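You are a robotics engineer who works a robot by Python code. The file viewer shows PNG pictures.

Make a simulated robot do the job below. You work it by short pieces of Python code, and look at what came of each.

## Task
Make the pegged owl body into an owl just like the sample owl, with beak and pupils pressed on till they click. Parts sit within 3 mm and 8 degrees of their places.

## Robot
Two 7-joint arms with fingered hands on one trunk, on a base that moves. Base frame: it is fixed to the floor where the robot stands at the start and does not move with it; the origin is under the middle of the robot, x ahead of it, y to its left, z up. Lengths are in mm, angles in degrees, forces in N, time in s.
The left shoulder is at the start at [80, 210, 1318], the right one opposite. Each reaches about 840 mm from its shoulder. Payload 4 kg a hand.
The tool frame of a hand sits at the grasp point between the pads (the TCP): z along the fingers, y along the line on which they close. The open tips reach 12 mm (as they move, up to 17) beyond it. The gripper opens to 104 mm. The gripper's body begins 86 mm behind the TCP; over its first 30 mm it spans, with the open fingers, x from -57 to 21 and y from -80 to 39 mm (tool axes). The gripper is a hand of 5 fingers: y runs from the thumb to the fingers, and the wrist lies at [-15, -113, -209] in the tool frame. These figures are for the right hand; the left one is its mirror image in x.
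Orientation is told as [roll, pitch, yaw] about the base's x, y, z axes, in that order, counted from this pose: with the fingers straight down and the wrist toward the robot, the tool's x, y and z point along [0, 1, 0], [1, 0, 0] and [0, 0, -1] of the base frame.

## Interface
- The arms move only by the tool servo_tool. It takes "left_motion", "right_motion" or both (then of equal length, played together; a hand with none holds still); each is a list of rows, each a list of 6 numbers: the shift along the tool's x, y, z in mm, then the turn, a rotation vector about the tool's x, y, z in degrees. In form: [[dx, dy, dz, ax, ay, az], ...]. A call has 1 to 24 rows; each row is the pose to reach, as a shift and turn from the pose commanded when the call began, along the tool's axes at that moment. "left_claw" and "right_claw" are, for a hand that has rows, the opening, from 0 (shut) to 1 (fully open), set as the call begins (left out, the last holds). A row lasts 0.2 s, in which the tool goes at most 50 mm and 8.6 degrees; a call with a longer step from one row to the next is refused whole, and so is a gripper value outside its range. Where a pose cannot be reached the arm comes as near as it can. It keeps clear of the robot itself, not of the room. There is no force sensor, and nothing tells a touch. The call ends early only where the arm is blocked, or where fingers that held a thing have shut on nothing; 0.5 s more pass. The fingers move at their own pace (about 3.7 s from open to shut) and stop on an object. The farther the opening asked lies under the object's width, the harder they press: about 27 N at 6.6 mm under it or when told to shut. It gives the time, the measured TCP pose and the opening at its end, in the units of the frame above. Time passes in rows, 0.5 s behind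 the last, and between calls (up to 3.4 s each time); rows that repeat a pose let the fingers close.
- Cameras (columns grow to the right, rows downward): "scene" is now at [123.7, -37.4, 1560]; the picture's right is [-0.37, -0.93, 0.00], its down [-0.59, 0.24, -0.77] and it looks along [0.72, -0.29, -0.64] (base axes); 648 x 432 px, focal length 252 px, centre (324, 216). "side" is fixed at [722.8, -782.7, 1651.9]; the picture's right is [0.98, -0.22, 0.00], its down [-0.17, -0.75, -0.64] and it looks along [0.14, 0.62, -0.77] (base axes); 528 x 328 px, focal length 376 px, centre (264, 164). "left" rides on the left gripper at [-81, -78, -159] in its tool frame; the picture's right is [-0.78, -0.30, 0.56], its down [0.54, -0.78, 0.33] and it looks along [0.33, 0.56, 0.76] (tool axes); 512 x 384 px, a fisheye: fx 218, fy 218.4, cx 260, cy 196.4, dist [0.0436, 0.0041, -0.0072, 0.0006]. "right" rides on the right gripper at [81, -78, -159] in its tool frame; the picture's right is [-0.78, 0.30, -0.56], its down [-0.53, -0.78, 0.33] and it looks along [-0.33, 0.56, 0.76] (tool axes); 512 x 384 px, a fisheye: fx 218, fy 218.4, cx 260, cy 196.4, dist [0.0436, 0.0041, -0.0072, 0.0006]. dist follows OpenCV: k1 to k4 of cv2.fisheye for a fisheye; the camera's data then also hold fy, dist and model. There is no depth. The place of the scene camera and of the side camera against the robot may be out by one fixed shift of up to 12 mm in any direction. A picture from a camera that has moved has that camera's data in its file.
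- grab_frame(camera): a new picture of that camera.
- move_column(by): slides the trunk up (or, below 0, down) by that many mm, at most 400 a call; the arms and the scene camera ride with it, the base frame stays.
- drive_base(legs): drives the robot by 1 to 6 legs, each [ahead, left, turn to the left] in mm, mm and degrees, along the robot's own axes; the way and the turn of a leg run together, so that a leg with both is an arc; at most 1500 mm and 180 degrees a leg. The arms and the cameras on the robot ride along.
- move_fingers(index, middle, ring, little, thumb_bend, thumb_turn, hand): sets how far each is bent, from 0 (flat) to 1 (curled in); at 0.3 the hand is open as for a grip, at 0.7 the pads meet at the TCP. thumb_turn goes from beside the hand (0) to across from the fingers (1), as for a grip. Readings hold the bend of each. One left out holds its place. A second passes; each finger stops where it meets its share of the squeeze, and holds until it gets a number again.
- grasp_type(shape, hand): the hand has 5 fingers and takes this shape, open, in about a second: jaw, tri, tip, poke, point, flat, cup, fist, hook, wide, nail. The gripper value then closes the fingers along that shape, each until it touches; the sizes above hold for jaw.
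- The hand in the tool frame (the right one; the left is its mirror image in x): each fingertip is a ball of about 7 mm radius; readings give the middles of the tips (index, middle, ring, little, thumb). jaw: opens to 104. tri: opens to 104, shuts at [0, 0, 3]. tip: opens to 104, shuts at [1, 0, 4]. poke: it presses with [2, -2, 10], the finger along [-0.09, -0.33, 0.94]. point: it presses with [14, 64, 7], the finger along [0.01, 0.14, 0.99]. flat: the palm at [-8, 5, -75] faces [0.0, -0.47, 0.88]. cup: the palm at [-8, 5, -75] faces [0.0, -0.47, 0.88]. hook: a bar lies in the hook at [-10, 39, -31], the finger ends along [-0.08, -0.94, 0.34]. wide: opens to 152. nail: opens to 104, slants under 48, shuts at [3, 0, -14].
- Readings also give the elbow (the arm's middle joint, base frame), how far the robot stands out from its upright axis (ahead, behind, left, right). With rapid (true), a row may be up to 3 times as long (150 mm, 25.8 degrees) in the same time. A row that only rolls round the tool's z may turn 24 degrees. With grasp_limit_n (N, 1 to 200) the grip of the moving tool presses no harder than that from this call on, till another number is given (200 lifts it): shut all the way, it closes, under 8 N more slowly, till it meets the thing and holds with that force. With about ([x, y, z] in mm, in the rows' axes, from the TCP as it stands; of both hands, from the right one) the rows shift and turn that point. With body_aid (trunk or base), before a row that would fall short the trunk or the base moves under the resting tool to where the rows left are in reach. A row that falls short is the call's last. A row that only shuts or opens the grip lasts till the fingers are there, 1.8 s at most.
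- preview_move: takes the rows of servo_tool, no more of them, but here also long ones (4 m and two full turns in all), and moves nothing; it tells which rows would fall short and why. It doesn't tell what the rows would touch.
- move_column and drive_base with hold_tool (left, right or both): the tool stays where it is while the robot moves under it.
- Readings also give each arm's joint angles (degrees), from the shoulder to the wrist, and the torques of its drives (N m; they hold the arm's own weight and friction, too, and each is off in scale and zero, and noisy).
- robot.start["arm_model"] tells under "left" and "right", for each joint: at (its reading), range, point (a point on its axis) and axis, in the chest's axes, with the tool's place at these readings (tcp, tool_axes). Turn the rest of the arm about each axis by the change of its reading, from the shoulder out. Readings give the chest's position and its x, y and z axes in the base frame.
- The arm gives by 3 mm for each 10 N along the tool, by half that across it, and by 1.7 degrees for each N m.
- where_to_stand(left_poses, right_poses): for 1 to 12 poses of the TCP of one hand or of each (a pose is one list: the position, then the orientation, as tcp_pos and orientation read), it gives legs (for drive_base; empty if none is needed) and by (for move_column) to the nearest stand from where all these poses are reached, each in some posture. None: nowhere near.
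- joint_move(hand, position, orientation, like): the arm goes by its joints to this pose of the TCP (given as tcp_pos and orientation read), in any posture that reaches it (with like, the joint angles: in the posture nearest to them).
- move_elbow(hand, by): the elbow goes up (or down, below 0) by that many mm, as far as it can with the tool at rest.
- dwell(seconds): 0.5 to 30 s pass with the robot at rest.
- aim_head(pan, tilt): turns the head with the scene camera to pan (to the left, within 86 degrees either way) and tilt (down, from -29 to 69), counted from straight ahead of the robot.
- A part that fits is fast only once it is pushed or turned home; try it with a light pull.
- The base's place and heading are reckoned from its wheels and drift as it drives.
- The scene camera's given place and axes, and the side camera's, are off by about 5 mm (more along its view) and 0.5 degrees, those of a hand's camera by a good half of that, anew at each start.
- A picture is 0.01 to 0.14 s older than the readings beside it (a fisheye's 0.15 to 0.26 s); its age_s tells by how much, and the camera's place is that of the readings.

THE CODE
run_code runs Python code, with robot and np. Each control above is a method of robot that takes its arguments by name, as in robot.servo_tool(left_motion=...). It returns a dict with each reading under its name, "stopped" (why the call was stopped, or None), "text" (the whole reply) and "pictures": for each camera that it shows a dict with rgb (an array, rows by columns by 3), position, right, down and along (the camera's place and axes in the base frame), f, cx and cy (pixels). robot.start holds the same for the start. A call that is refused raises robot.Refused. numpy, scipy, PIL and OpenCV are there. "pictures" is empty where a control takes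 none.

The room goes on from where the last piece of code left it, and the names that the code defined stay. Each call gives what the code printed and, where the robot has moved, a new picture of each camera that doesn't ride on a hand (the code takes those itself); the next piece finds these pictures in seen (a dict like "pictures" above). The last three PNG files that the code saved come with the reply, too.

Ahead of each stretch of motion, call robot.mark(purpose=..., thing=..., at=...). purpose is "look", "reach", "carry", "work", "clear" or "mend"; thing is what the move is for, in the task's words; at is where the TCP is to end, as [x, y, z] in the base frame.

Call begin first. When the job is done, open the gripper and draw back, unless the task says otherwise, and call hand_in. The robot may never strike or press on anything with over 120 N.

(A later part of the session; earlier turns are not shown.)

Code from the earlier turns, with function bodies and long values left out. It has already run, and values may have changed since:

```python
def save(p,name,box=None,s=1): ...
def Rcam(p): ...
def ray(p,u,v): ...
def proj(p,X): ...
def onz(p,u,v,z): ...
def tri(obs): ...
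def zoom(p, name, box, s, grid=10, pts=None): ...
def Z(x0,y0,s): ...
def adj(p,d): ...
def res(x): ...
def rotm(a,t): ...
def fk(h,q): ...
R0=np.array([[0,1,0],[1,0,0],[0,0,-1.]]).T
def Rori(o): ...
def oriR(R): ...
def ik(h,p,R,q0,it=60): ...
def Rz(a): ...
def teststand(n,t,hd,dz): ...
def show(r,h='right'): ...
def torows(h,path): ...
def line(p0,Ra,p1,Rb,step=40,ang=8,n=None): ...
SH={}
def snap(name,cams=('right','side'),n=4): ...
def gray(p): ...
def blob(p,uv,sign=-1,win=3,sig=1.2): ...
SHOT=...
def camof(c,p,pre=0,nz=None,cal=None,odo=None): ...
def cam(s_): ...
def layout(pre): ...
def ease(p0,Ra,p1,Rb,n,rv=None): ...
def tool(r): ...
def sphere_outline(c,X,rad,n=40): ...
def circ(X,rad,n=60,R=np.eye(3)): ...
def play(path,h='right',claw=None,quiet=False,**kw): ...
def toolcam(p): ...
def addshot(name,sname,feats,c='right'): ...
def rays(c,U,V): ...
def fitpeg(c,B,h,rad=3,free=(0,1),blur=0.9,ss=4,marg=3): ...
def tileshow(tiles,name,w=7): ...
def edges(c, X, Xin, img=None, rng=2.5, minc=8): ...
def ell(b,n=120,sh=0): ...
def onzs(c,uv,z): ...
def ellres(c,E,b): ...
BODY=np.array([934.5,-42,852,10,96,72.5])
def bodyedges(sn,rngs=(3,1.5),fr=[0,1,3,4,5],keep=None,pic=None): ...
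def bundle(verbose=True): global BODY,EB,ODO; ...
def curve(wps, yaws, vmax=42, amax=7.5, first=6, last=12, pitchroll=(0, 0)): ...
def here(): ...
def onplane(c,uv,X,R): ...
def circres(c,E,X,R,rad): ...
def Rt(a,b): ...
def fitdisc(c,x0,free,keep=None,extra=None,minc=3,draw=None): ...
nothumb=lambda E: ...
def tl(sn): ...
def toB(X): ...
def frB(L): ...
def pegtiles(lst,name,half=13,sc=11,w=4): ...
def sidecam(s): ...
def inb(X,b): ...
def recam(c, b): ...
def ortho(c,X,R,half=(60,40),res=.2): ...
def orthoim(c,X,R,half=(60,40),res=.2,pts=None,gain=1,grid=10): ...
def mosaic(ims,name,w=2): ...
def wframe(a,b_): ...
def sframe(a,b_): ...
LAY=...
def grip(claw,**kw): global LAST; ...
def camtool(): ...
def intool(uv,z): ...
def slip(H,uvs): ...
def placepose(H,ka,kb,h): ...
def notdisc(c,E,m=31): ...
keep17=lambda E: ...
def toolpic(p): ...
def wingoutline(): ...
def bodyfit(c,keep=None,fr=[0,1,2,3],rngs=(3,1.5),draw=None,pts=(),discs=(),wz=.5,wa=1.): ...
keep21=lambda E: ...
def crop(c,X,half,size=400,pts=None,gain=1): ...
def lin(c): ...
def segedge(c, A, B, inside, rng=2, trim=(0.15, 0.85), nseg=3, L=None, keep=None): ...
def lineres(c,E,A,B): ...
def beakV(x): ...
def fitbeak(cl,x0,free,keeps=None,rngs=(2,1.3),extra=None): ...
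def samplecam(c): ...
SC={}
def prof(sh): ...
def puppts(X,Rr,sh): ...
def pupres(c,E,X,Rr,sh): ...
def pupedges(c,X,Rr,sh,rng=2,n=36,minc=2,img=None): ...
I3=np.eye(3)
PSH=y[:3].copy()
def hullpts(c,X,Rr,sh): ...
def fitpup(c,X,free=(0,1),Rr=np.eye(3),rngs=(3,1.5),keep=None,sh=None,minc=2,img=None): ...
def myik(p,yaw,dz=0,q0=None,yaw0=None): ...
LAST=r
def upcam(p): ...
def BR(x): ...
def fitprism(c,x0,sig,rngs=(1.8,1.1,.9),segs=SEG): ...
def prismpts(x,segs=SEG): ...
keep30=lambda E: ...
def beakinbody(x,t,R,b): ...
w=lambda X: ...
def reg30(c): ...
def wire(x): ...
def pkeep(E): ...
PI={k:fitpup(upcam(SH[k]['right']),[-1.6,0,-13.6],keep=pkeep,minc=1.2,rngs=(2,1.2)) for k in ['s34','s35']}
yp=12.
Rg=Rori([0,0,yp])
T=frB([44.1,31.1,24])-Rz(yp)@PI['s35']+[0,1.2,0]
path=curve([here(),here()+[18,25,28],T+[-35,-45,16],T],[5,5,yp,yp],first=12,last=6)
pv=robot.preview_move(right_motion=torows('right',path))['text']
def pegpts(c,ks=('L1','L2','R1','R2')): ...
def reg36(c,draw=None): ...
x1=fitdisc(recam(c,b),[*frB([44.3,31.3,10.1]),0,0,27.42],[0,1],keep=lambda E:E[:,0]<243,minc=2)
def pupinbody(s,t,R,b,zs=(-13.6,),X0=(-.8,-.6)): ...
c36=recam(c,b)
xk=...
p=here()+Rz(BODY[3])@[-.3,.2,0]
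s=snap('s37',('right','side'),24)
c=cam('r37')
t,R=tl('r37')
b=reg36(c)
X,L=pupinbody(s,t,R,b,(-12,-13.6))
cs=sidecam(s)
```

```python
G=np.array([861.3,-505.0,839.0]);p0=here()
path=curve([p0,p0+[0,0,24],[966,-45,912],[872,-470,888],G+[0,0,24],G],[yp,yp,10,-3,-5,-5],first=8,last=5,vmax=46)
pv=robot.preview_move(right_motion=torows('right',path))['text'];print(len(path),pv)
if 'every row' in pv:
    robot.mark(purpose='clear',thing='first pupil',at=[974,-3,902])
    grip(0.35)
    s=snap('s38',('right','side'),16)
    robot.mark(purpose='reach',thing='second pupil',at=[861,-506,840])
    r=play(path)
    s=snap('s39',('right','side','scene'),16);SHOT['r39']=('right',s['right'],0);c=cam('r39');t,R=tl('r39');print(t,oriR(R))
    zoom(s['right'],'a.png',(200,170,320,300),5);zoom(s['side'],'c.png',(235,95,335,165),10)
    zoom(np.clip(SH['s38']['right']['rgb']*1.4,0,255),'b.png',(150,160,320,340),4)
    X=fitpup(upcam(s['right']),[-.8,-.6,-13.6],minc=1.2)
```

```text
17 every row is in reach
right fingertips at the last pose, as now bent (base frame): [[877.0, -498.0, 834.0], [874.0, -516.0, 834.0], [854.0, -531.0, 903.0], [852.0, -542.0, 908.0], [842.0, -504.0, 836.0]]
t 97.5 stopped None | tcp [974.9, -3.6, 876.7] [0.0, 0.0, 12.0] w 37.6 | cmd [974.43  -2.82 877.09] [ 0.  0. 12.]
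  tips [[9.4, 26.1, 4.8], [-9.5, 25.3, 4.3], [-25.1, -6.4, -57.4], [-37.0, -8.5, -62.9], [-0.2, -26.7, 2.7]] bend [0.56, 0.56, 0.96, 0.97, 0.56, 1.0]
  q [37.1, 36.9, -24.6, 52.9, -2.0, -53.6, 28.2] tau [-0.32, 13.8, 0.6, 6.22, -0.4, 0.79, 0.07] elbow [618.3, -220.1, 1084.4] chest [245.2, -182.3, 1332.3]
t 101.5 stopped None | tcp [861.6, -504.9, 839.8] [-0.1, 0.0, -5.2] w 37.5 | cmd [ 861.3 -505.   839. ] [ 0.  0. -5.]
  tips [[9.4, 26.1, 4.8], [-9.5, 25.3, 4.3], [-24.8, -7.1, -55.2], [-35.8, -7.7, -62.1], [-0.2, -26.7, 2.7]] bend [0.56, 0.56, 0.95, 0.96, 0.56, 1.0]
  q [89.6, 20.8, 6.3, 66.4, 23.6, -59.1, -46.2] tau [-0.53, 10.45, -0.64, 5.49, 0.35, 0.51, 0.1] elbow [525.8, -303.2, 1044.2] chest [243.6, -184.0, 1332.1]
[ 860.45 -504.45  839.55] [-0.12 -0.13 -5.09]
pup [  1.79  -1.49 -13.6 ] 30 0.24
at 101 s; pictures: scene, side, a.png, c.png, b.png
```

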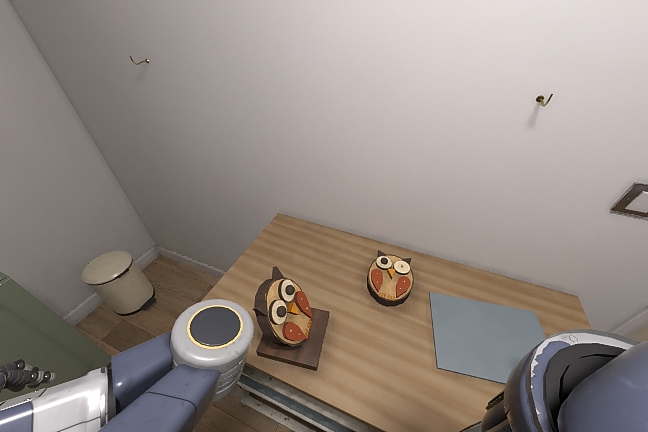

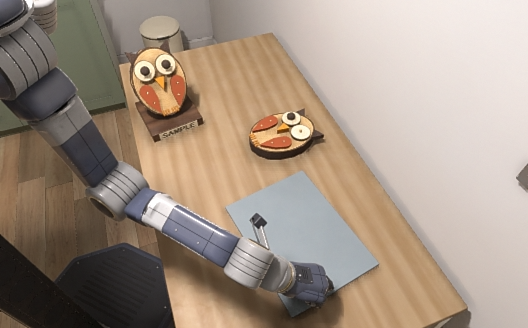

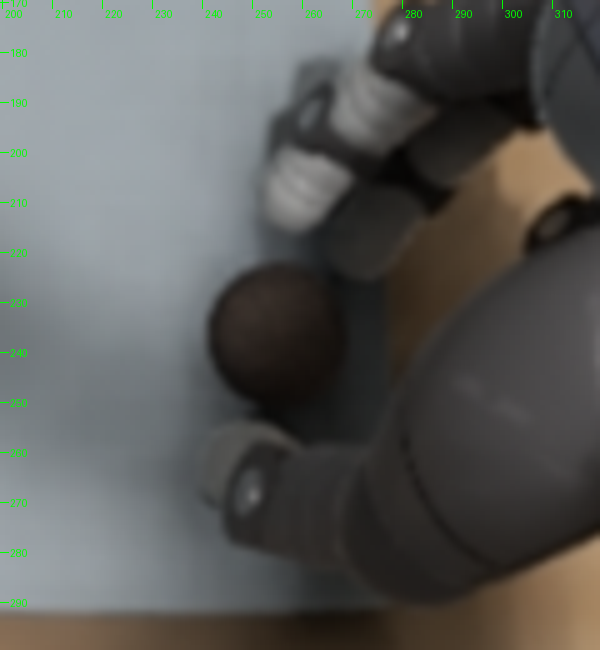

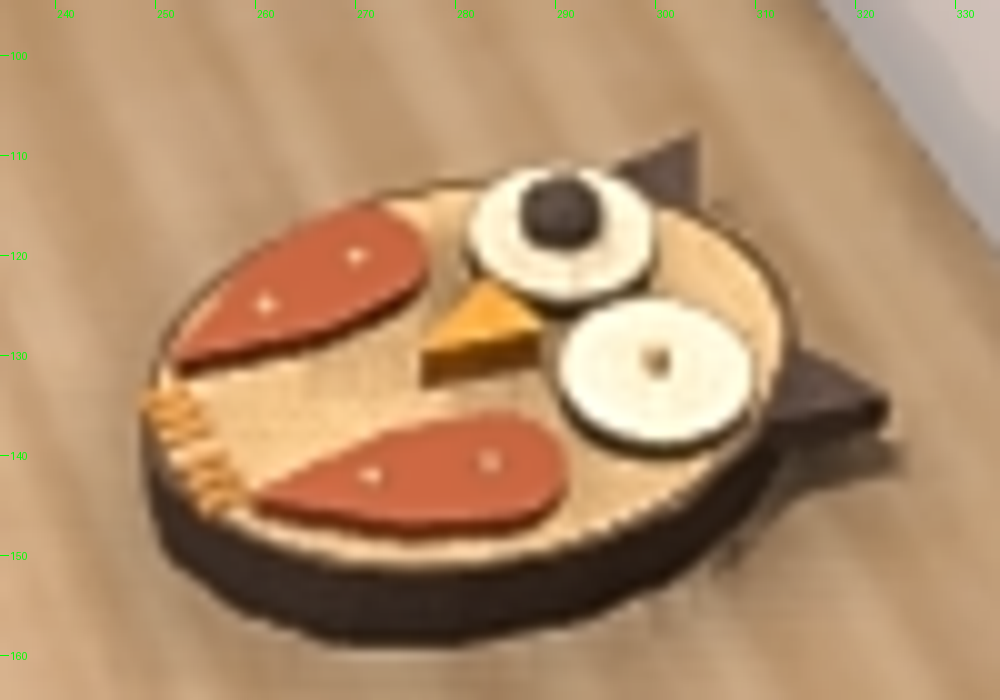

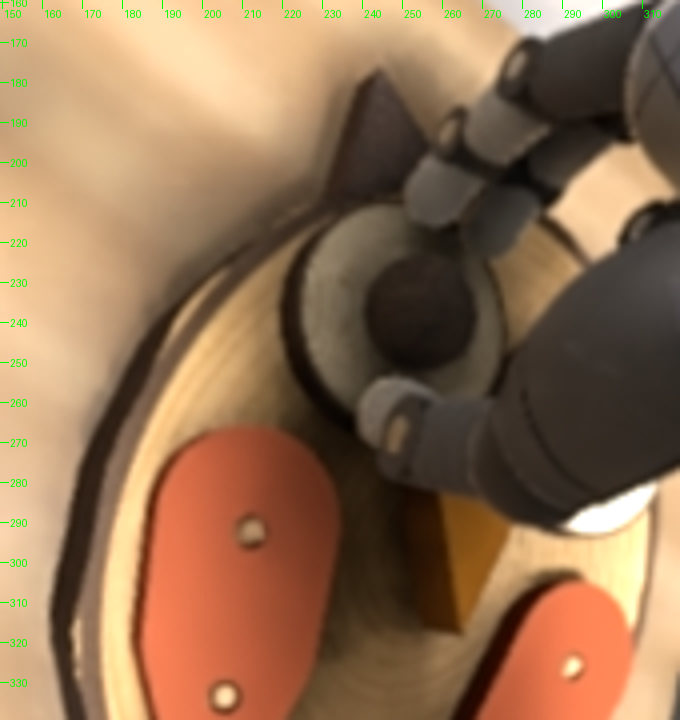

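```python
grip(0,grasp_limit_n=5)
s=snap('s40',('right',),16);X=fitpup(upcam(s['right']),[-.8,-.6,-13.4],keep=pkeep,minc=1.2)
Rg=Rori([0,0,yp]);T=frB([44.1,-31.1,24])-Rz(yp)@X+[0,1.2,0];print(T)
path=curve([here(),here()+[0,0,28],here()+[10,40,55],T+[-12,-45,14],T],[-5,-5,-3,yp,yp],first=4,last=6,vmax=46)
pv=robot.preview_move(right_motion=torows('right',path))['text'];print(len(path),pv)
if 'every row' in pv and LAST['right_gripper_width']>14:
    robot.mark(purpose='carry',thing='second pupil',at=[986,-66,878])
    r=play(path)
    s=snap('s41',('right','side'),24);SHOT['r41']=('right',s['right'],0);c=cam('r41');t,R=tl('r41');print(t,oriR(R))
zoom(s['right'],'a.png',(80,140,310,384),4)
```

```text
t 103.2 stopped None | tcp [861.7, -504.9, 840.0] [-0.1, 0.0, -5.2] w 18.9 | cmd [ 861.3 -505.   839. ] [ 0.  0. -5.]
  tips [[9.7, 14.9, 3.8], [-9.1, 15.1, 3.7], [-25.4, -7.2, -58.7], [-36.1, -8.3, -65.3], [-0.5, -18.2, 3.3]] bend [0.64, 0.63, 0.98, 0.98, 0.62, 1.0]
  q [89.6, 20.8, 6.3, 66.5, 23.5, -59.1, -46.1] tau [-0.44, 9.1, -0.48, 5.73, 0.41, 0.61, 0.07] elbow [525.8, -303.2, 1044.2] chest [243.5, -184.0, 1332.1]
pup [  0.11  -2.43 -13.4 ] 15 0.06
[984.51 -62.61 888.89]
16 every row is in reach
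right fingertips at the last pose, as now bent (base frame): [[998.0, -52.0, 885.0], [1002.0, -69.0, 885.0], [983.0, -90.0, 948.0], [984.0, -101.0, 954.0], [966.0, -68.0, 886.0]]
t 106.9 stopped None | tcp [983.9, -63.4, 887.7] [-0.2, 0.1, 12.1] w 17.6 | cmd [984.51 -62.61 888.89] [ 0.  0. 12.]
  tips [[9.7, 14.9, 3.8], [-7.8, 16.0, 4.7], [-25.3, -5.3, -64.7], [-37.1, -6.9, -69.5], [-1.1, -19.1, 2.8]] bend [0.64, 0.63, 1.0, 1.0, 0.63, 1.0]
  q [40.8, 33.0, -14.9, 59.6, -0.7, -55.5, 14.5] tau [-0.06, 13.43, 0.28, 5.82, -0.21, 0.94, 0.03] elbow [601.1, -229.1, 1071.5] chest [243.4, -184.2, 1334.0]
[982.78 -64.91 887.55] [-0.17  0.13 12.1 ]
at 107 s; pictures: scene, side, a.png
```

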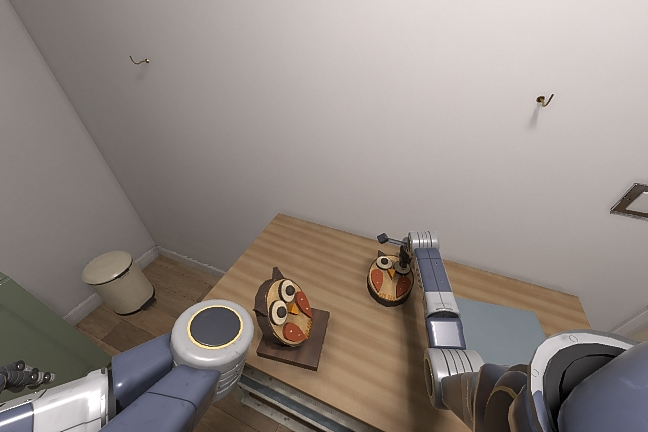

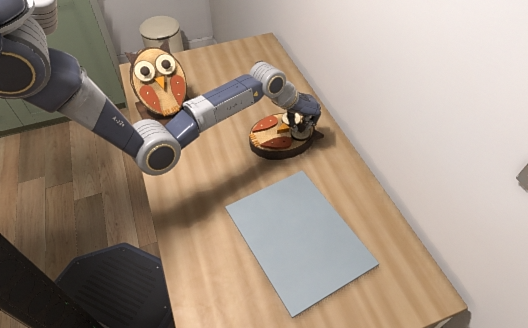

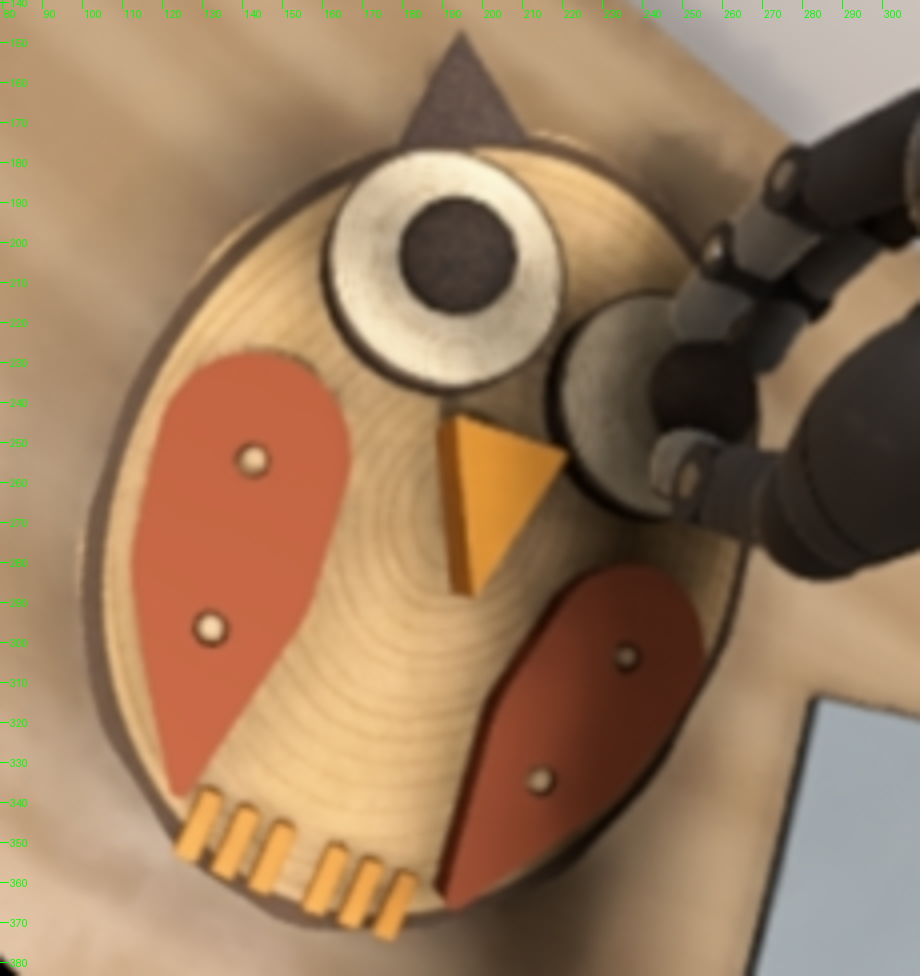

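```python
def reg41(c,draw=None): return bodyfit(c,lambda E:notdisc(c,E)&((E[:,0]<170)|((E[:,0]<248)&(E[:,1]<200))),pts=pegpts(c),draw=draw)
b=reg41(c);c41=recam(c,b);cs=sidecam(s)
x1=fitdisc(c41,[*frB([44,-30.2,10.1]),0,0,27.42],[0,1],keep=lambda E:E[:,0]<243,minc=2);print('disc R',toB(x1[0][:3]))
x1=fitdisc(c41,[*frB([44,31.2,10.1]),0,0,27.42],[0,1,2]);print('disc L',toB(x1[0][:3]))
X,L=pupinbody(s,t,R,b,(-12.8,-14,-13.4),X0=(0,-2))
c39=sidecam(SH['s39']);bb=bodyfit(c39,fr=[0,1,3],rngs=(1.5,1),keep=lambda E:notdisc(c39,E)&(E[:,0]>292),pts=[([*LAY[k][:2],11],blob(c39,proj(c39,frB([*LAY[k][:2],11])),1,1,1.)) for k in ['L1','L2','R1','R2']])
def pupz(cl,v,u0=44.1):
    # intersect the silhouette rays of several registered views
    obs=[]
    for cc in cl:
        X=fitpup(cc,frB([u0,v,11.5]),rngs=(2,1.2));obs.append((cc,*proj(cc,X)))
    X,e=tri(obs);print('=> pupil base',toB(X),e);return toB(X)
pupz([c41,c39],31.1)
print('sample');pupz([SC['r1'],SC['sc2'],SC['side'],SC['sc']],31.1);pupz([SC['r1'],SC['r2'],SC['sc2'],SC['side'],SC['sc']],-31.1)
TOP=[(1,2,(.2,.8),3),(1,0,(.15,.8),4),(2,0,(.15,.8),4)]
xb=fitbeak([c41,c36,c39],[*frB([15,2,19.3]),BODY[3]+191,34.6,13],[0,1,2,3,4,5],rngs=(1.5,1));print(toB(xb[:3]),toB(beakV(xb).mean(0)),xb[3]-BODY[3])
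mosaic([crop(c41,frB(L),25,400,hullpts(c41,frB(L),I3,PSH),2.5),crop(cs,frB(L),12,400,hullpts(cs,frB(L),I3,PSH),2),orthoim(c41,frB([5.3,0,19.3]),Rz(BODY[3]),(30,30),.15)],'a.png',3)
```

```text
body [935.01 -43.13 850.88  10.08  94.82  72.66] 46 0.064 [array([0.08, 0.01]), array([ 0.06, -0.58]), array([0.43, 0.14]), array([ 0.71, -0.22])]
disc R [ 43.85 -31.14  10.1 ]
disc L [43.99 31.43 10.54]
pup [ -0.1   -2.26 -12.8 ] 15 0.25
   in body [ 43.17 -32.11  23.87]
pup [  0.41  -2.74 -14.  ] 15 0.21
   in body [ 43.69 -32.58  22.68]
pup [  0.16  -2.5  -13.4 ] 15 0.24
   in body [ 43.44 -32.34  23.28]
body [936.36 -42.88 851.49  10.05  94.82  72.66] 38 0.081 [array([ 0.15, -0.18]), array([ 0.14, -0.11]), array([0.04, 0.13]), array([0.18, 0.26])]
pup [974.84  -4.55 862.99] 36 0.12
pup [974.38  -2.33 862.99] 36 0.18
=> pupil base [43.62 31.59 13.74] [array([-0.1,  0.1]), array([ 0., -0.])]
sample
pup [974.29  -5.43 862.99] 35 0.07
pup [973.99  -5.41 862.99] 36 0.1
pup [974.65  -4.68 862.99] 36 0.14
pup [973.89  -5.59 862.99] 36 0.1
=> pupil base [44.43 31.21 12.43] [array([-0.3, -0.1]), array([ 0.1, -0.1]), array([0.1, 0. ]), array([-0., -0.])]
pup [985.13 -66.22 862.99] 36 0.07
pup [986.04 -66.46 862.99] 27 0.05
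pup [984.46 -66.91 862.99] 36 0.16
pup [985.33 -65.87 862.99] 36 0.17
pup [984.57 -66.71 862.99] 36 0.15
=> pupil base [ 44.57 -30.47  12.95] [array([-0., -0.]), array([-0.2,  0.2]), array([ 0. , -0.1]), array([-0., -0.]), array([ 0.1, -0.1])]
beak [950.09 -38.22 870.47 202.21  35.33  12.97] res [ 0.  -0.   0.  -0.1  0.  -0.2  0.  -0.2 -0.  -0.  -0.   0.   0.   0.1  0.   0.   0.1  0.   0.   0.  -0.   0.2  0.1 -0.   0.   0.3]
[14.49  2.53 18.98] [ 2.98  0.05 18.98] 192.1680849254948
at 107 s; pictures: a.png
```

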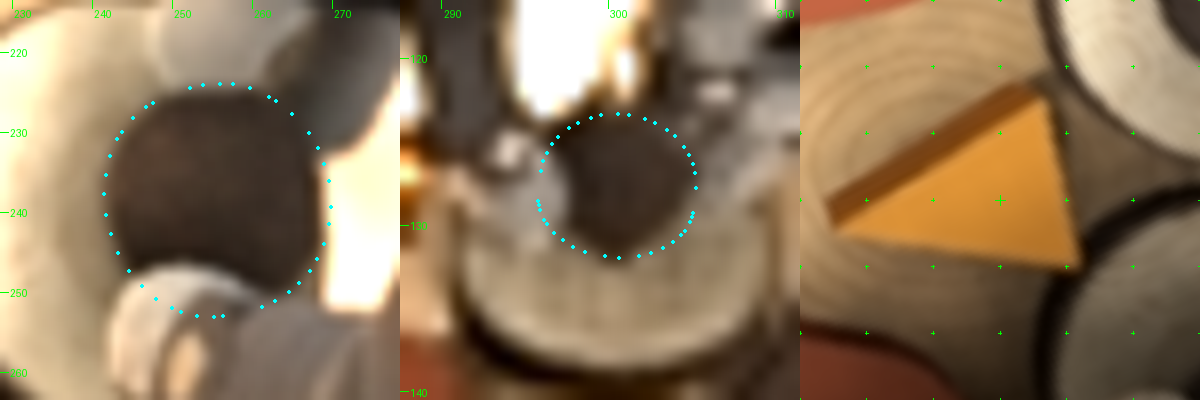

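```python
p=here()+Rz(BODY[3])@[1.05,.75,0]
r=play([(p-[0,0,z],Rg) for z in [2,4.5,6.5,8.5,10.5,12]])
s=snap('s42',('right','side'),24);SHOT['r42']=('right',s['right'],0);c=cam('r42');t,R=tl('r42');print(t,oriR(R))
b=reg41(c);X,L=pupinbody(s,t,R,b,(-13.4,-11.5),X0=(0,-2));c42=recam(c,b);cs=sidecam(s);print('tcp in body',inb(t,b))
mosaic([crop(upcam(SH['s41']['right']),X,25,400,None,2.5),crop(upcam(s['right']),X,25,400,None,2.5),crop(cs,frB(L),12,400,hullpts(cs,frB(L),I3,PSH),2)],'a.png',3)
```

```text
t 108.3 stopped None | tcp [984.8, -64.2, 877.1] [-0.2, 0.1, 12.1] w 18.5 | cmd [985.41 -61.69 876.89] [ 0.  0. 12.]
  tips [[8.9, 14.1, 4.2], [-8.3, 16.1, 4.6], [-25.3, -5.3, -64.7], [-37.1, -6.9, -69.5], [0.6, -19.5, 2.7]] bend [0.64, 0.64, 1.0, 1.0, 0.62, 1.0]
  q [40.5, 33.2, -14.9, 57.1, -0.9, -53.3, 14.8] tau [-0.03, 13.67, 0.54, 5.98, -0.36, 1.09, 0.08] elbow [601.5, -229.8, 1073.4] chest [242.9, -184.4, 1334.0]
[985.08 -64.61 877.15] [-0.1   0.14 12.06]
body [936.12 -44.21 850.68  10.01  94.82  72.66] 43 0.061 [array([0.11, 0.19]), array([ 0.12, -0.5 ]), array([0.02, 0.26]), array([ 0.77, -0.22])]
pup [  0.33  -3.1  -13.4 ] 15 0.1
   in body [ 45.07 -31.71  13.07]
pup [ -0.51  -2.18 -11.5 ] 15 0.09
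   in body [ 44.21 -30.82  14.98]
tcp in body [ 44.66 -28.6   26.47]
at 108 s; pictures: scene, side, a.png
```

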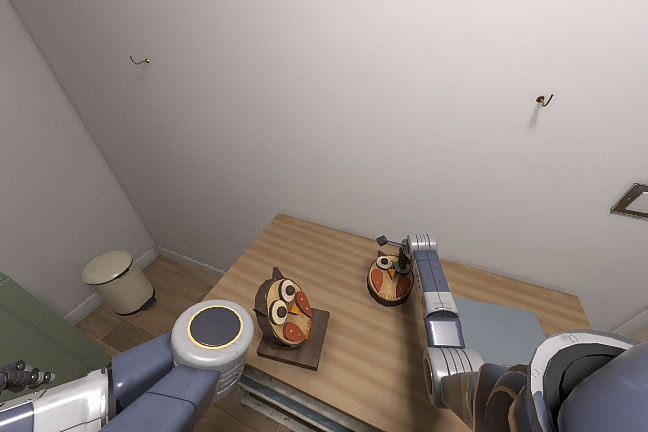

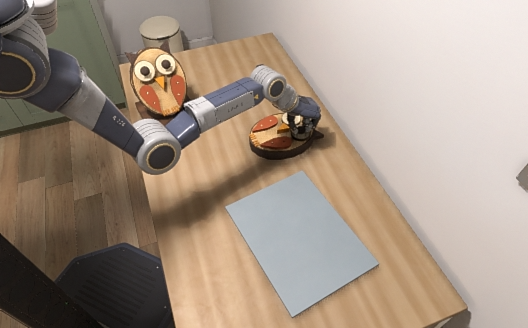

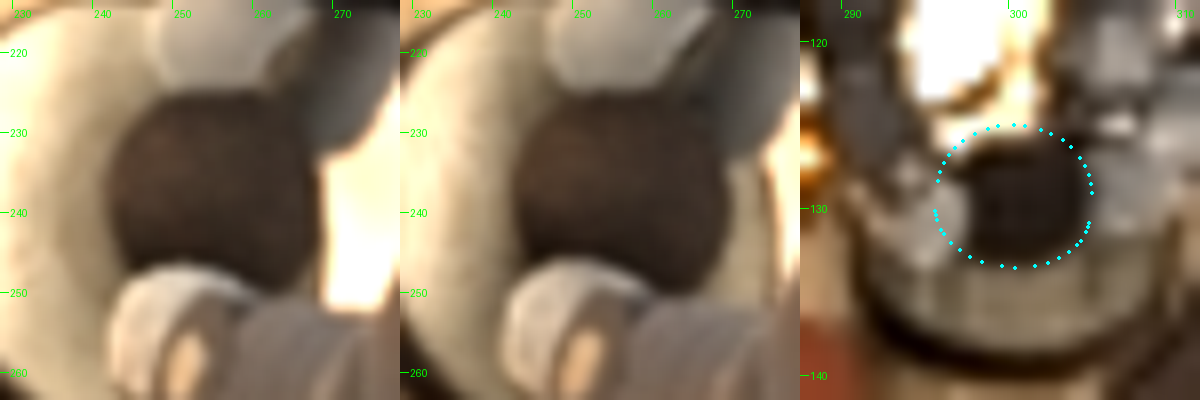

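```python
robot.mark(purpose='clear',thing='second pupil',at=[985,-65,906])
grip(0.33)
p=here();r=play([(p+d,Rg) for d in [[0,0,6],[0,0,16],[.5,-2,25],[1,-4,29]]],quiet=True)
robot.mark(purpose='reach',thing='second pupil, to press it',at=[987,-68,892])
r=robot.grasp_type(shape='poke',hand='right');LAST=r;show(r)
s=snap('s43',('right','side','scene'),24);SHOT['r43']=('right',s['right'],0);c=cam('r43');t,R=tl('r43');print(t,oriR(R))
zoom(s['right'],'a.png',(80,140,330,384),4);zoom(s['side'],'c.png',(245,75,335,160),10)
b=reg41(c);c43=recam(c,b);print('tcp in body',inb(t,b),'tip',inb(t+R@LAST['right_fingertips'][0],b))
```

```text
t 109.8 stopped None | tcp [987.7, -64.1, 877.6] [-0.2, 0.1, 12.1] w 33.7 | cmd [985.41 -61.69 876.89] [ 0.  0. 12.]
  tips [[8.4, 24.6, 4.3], [-8.7, 24.8, 4.2], [-24.6, -6.6, -56.9], [-36.3, -7.0, -63.0], [0.2, -26.1, 3.2]] bend [0.57, 0.57, 0.96, 0.97, 0.58, 1.0]
  q [40.5, 33.2, -14.9, 57.0, -0.9, -53.3, 14.8] tau [-0.27, 12.79, 0.22, 6.15, -0.25, 0.86, 0.05] elbow [601.8, -226.1, 1072.5] chest [243.4, -184.4, 1334.0]
t 112.8 stopped None | tcp [986.7, -67.7, 906.5] [-0.2, 0.1, 12.1] w 0.0 | cmd [986.41 -65.69 905.89] [ 0.  0. 12.]
  tips [[2.5, 4.0, 4.0], [-9.2, -2.8, -42.5], [-25.1, -7.3, -50.8], [-39.1, -7.9, -55.8], [10.1, 2.2, -37.8]] bend [0.7, 0.9, 0.93, 0.92, 1.0, 0.95]
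  q [41.0, 33.7, -14.4, 62.0, -0.3, -58.5, 13.6] tau [-0.16, 12.7, 0.34, 6.24, -0.3, 0.79, 0.06] elbow [604.5, -229.5, 1072.0] chest [243.3, -184.4, 1334.0]
[985.77 -66.96 905.88] [-0.22  0.02 12.07]
body [936.3  -43.17 851.35  10.02  94.82  72.66] 46 0.073 [array([0.12, 0.04]), array([ 0.15, -0.49]), array([0.68, 0.69]), array([ 0.68, -0.15])]
tcp in body [ 44.58 -32.04  54.53] tip [ 48.49 -29.41  50.52]
at 113 s; pictures: scene, side, a.png, c.png
```

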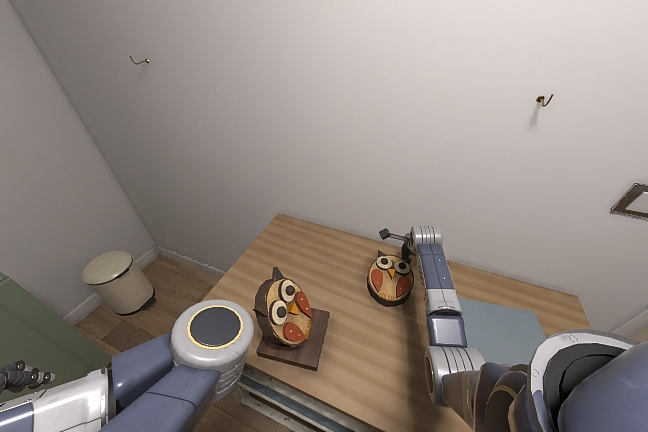

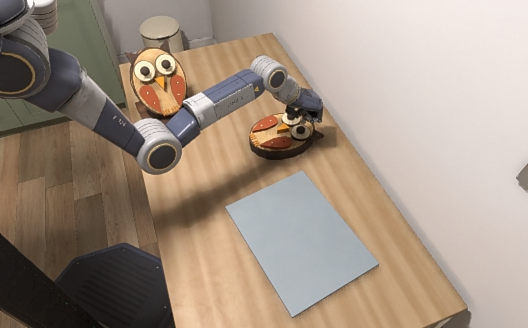

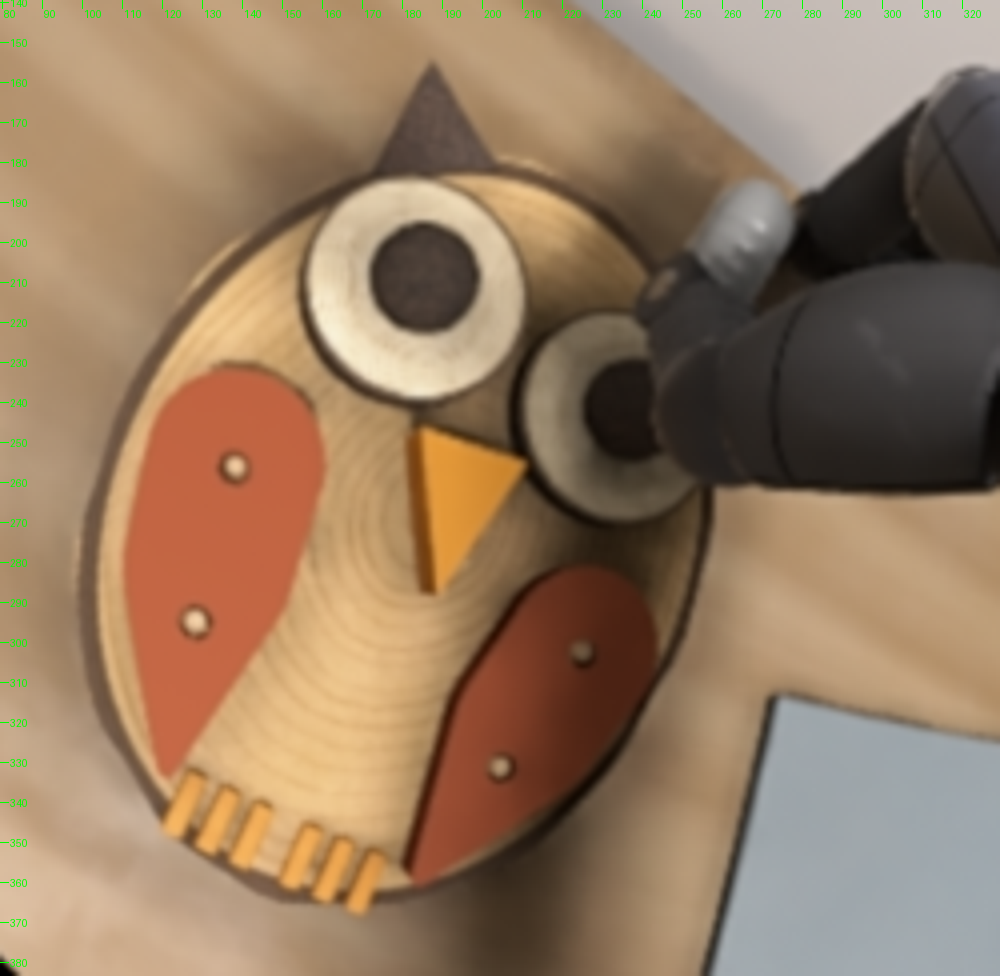

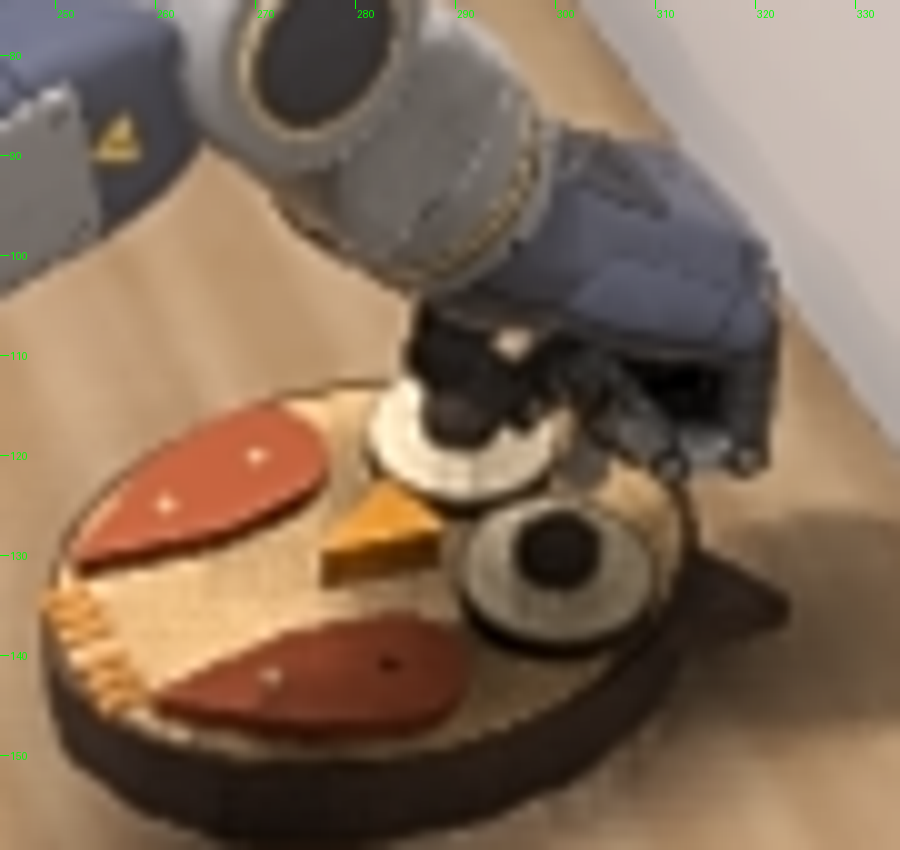

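```python
def force(r,r0):
    q=np.array(r['right_joint angles']);pp,RR,pts,axs=fk('right',q);Rc=np.array(r['chest axes']).T
    J=np.cross(axs,pp+RR@[2,2,10]-pts)/1000;d=np.array(r0['right_joint torques'])-np.array(r['right_joint torques'])
    return Rc@np.linalg.lstsq(J,d,rcond=None)[0]
FREE=LAST
robot.mark(purpose='work',thing='right pupil, press till it clicks',at=[981,-69,890])
p=here()+Rz(BODY[3])@[-4.8,-1.6,0];PR=p.copy()
r=play([(p-[0,0,z],Rg) for z in [5,10,13.5,16.5,19.5,22,24]],grasp_limit_n=200);print('force',force(r,FREE))
s=snap('s44',('right','side','scene'),16);SHOT['r44']=('right',s['right'],0);c=cam('r44');t,R=tl('r44');print(t,oriR(R))
zoom(s['right'],'a.png',(80,130,330,384),4);zoom(s['side'],'c.png',(245,75,335,160),10)
b=reg41(c);print('tcp in body',inb(t,b),'tip',inb(t+R@LAST['right_fingertips'][0],b))
```

```text
t 114.5 stopped None | tcp [982.6, -70.2, 889.1] [-0.1, -0.6, 12.0] w 0.0 | cmd [981.96 -68.1  881.89] [ 0.  0. 12.]
  tips [[2.5, -1.9, 2.0], [-9.6, -4.5, -46.5], [-24.4, -7.0, -55.4], [-36.9, -9.2, -62.7], [5.7, -3.1, -41.1]] bend [0.71, 0.93, 0.95, 0.96, 1.0, 1.0]
  q [41.1, 32.3, -14.3, 60.2, -0.8, -54.8, 13.7] tau [-1.46, 5.59, -0.7, 1.43, 0.08, -0.4, 0.01] elbow [599.1, -231.6, 1068.2] chest [242.6, -183.5, 1333.0]
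force [ 0.64 -2.17 12.37]
[982.98 -69.48 889.65] [-0.05 -0.64 12.08]
body [935.41 -43.09 851.4   10.07  94.82  72.66] 47 0.065 [array([0.08, 0.03]), array([ 0.18, -0.45]), array([0.17, 0.27]), array([ 0.88, -0.18])]
tcp in body [ 42.21 -34.3   38.25] tip [ 40.25 -31.87  36.23]
at 115 s; pictures: scene, side, a.png, c.png
```

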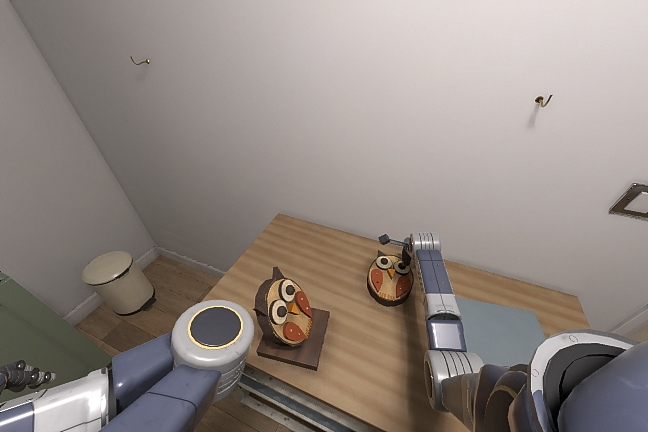

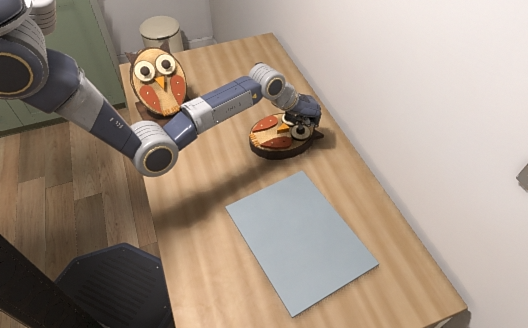

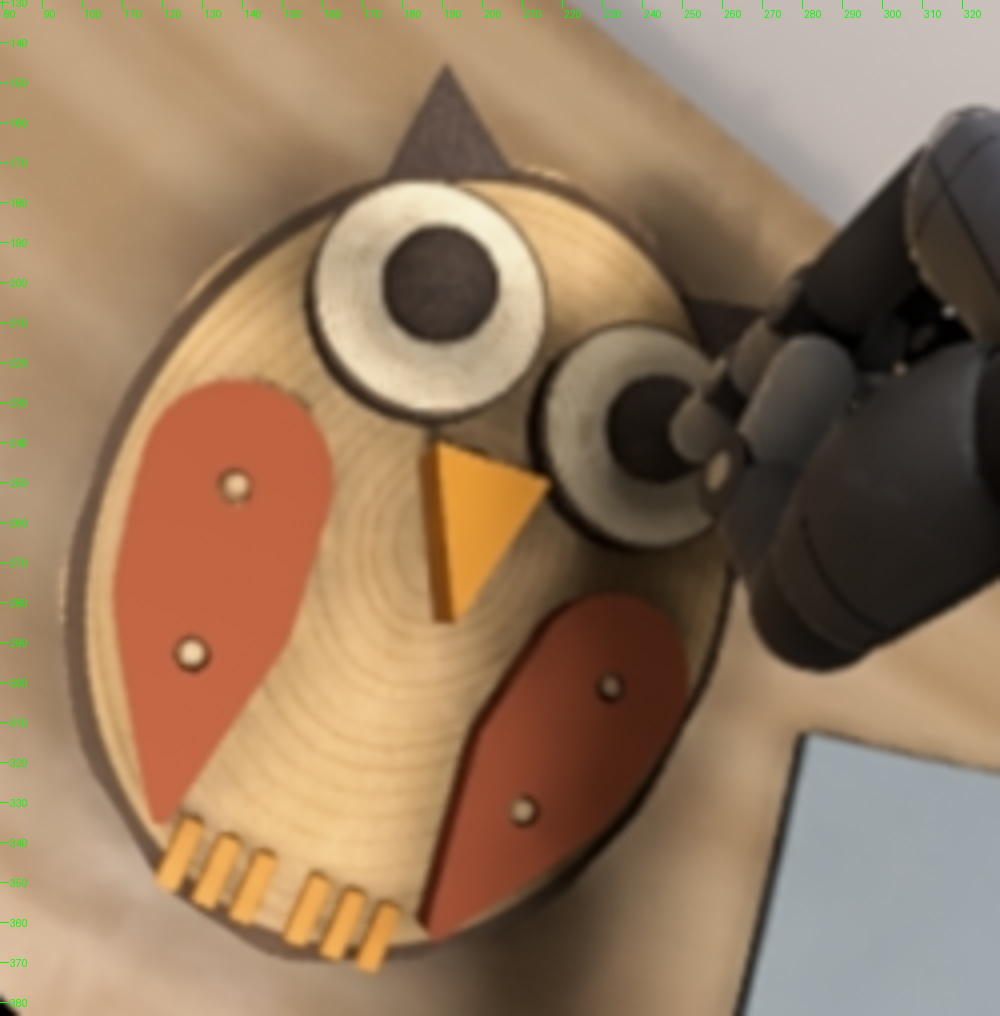

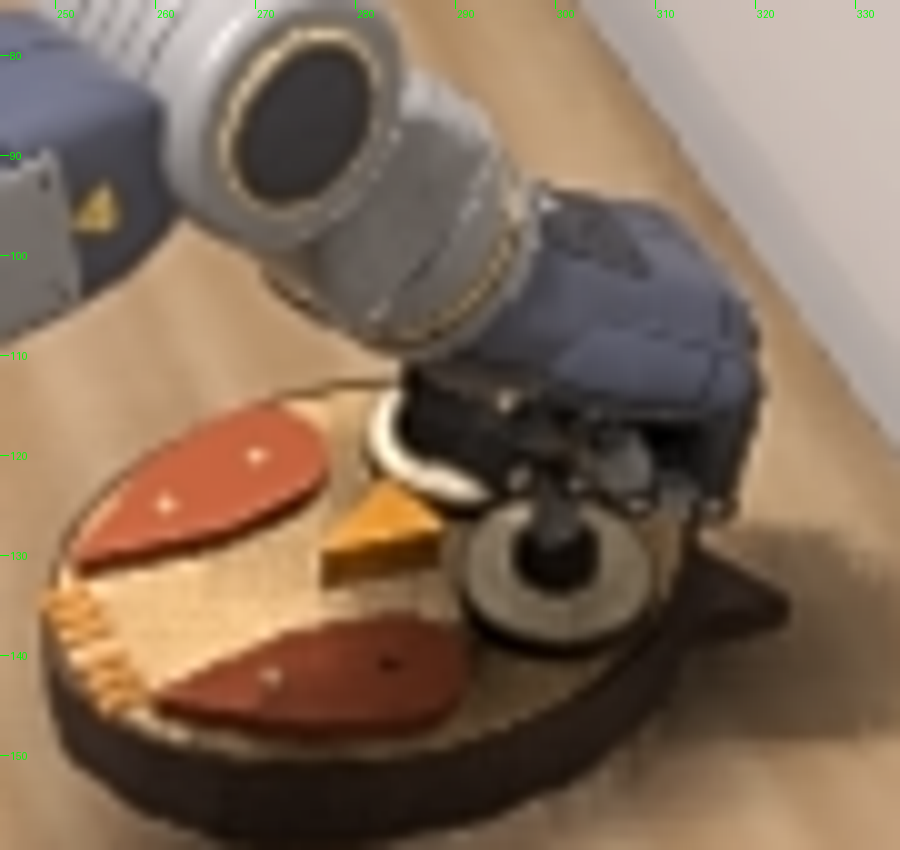

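```python
c44=recam(c,b)
def angkeep(lo,hi): return lambda E:((np.degrees(np.arctan2(E[:,3],E[:,2]))-lo)%360)<=(hi-lo)
def pupz(cl,v,u0=44.1):
    obs=[]
    for cc,kp in cl:
        X=fitpup(cc,frB([u0,v,13]),rngs=(2,1.2),keep=kp);obs.append((cc,*proj(cc,X)));print('    ',toB(X))
    X,e=tri(obs);print('=> pupil base',toB(X),e);return toB(X)
pupz([(c43,angkeep(85,280)),(sidecam(SH['s43']),angkeep(-10,190))],-31.1)
pupz([(c44,angkeep(85,280)),(sidecam(SH['s44']),angkeep(-10,190))],-31.1)
mosaic([orthoim(cc,frB([44,-31,10]),Rz(BODY[3]),(30,30),.15,gain=1.8) for cc in [c43,sidecam(SH['s43']),samplecam(cam('r1')),c44,sidecam(SH['s44']),SC['sc2']]],'a.png',3)
```

```text
pup [985.36 -66.2  864.49] 20 0.07
     [ 44.34 -31.18  13.  ]
pup [985.52 -64.16 864.49] 20 0.11
     [ 44.85 -29.19  13.  ]
=> pupil base [ 43.85 -30.58  14.6 ] [array([ 0.1, -0.1]), array([-0.,  0.])]
pup [984.46 -65.97 864.49] 20 0.12
     [ 43.49 -30.79  13.  ]
pup [984.84 -65.49 864.49] 20 0.11
     [ 43.94 -30.38  13.  ]
=> pupil base [ 43.56 -30.71  13.31] [array([ 0.1, -0.2]), array([-0.1,  0. ])]
at 115 s; pictures: a.png
```

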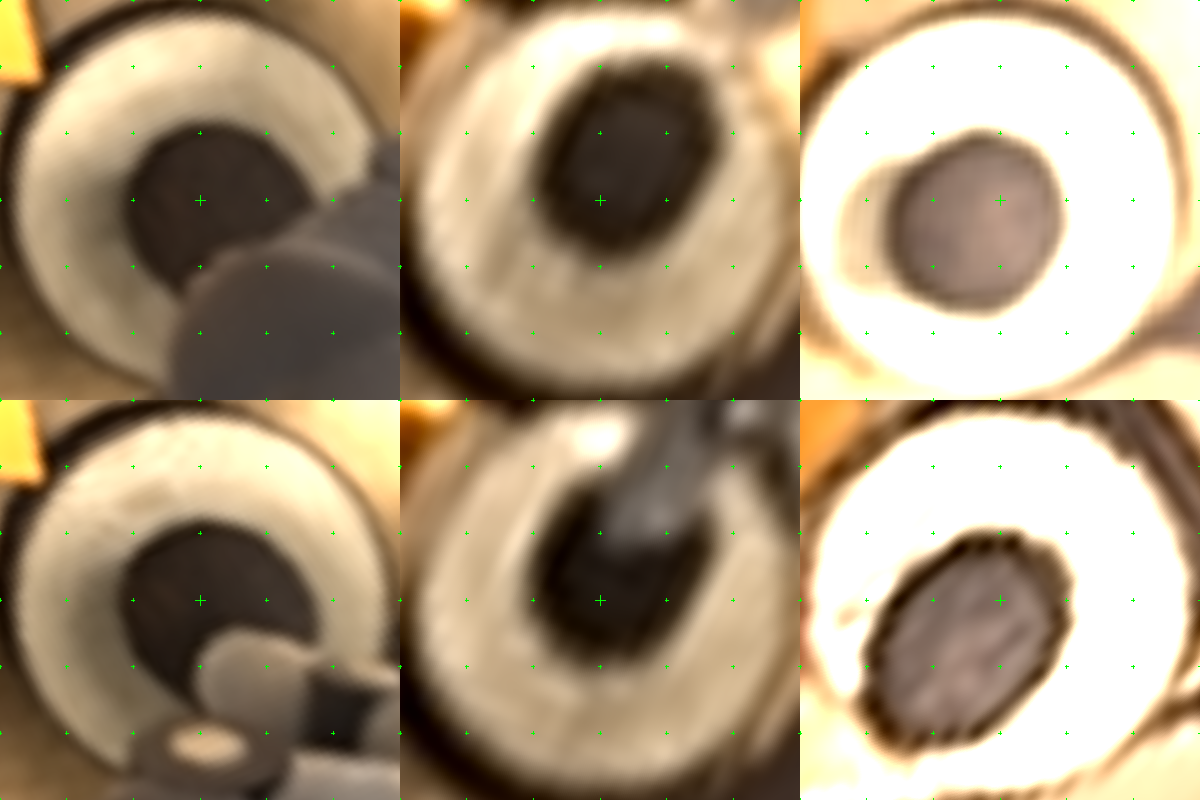

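```python
p=here()
r=play([(p+Rz(BODY[3])@[-.1*z,0,-z],Rg) for z in [2.5,5,7,8.5]]);print('force',force(r,FREE))
s=snap('s45',('right','side'),16);SHOT['r45']=('right',s['right'],0);c=cam('r45');t,R=tl('r45');print(t,oriR(R))
b=reg41(c);print('tcp in body',inb(t,b),'tip',inb(t+R@LAST['right_fingertips'][0],b));c45=recam(c,b)
pupz([(c45,angkeep(85,280)),(sidecam(s),angkeep(-10,190))],-31.1)
zoom(s['right'],'a.png',(140,160,330,310),5)
```

```text
t 115.8 stopped None | tcp [985.1, -70.3, 888.9] [0.0, -1.3, 12.0] w 0.0 | cmd [981.12 -68.25 873.39] [ 0.  0. 12.]
  tips [[3.4, -2.3, 1.7], [-9.6, -4.5, -46.5], [-24.4, -7.0, -55.4], [-36.9, -9.2, -62.7], [5.5, -3.4, -40.6]] bend [0.72, 0.93, 0.95, 0.96, 1.0, 1.0]
  q [41.0, 32.4, -14.2, 59.5, -0.9, -53.9, 13.8] tau [-2.34, 0.38, -1.61, -1.62, 0.63, -1.25, -0.04] elbow [599.5, -231.2, 1070.8] chest [240.6, -184.0, 1333.1]
force [ 2.61 -3.42 19.86]
[984.63 -69.2  889.49] [-0.04 -1.16 11.94]
body [936.51 -42.82 851.82   9.98  94.82  72.66] 48 0.068 [array([0.03, 0.09]), array([ 0.2, -0.5]), array([0.  , 0.11]), array([ 0.62, -0.13])]
tcp in body [ 42.82 -34.32  37.67] tip [ 40.44 -31.    35.92]
pup [984.61 -65.92 864.49] 20 0.15
     [ 43.64 -30.76  13.  ]
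pup [984.94 -65.32 864.49] 20 0.11
     [ 44.08 -30.23  13.  ]
=> pupil base [ 43.66 -30.63  13.4 ] [array([ 0.1, -0.2]), array([-0.1,  0. ])]
at 116 s; pictures: scene, side, a.png
```

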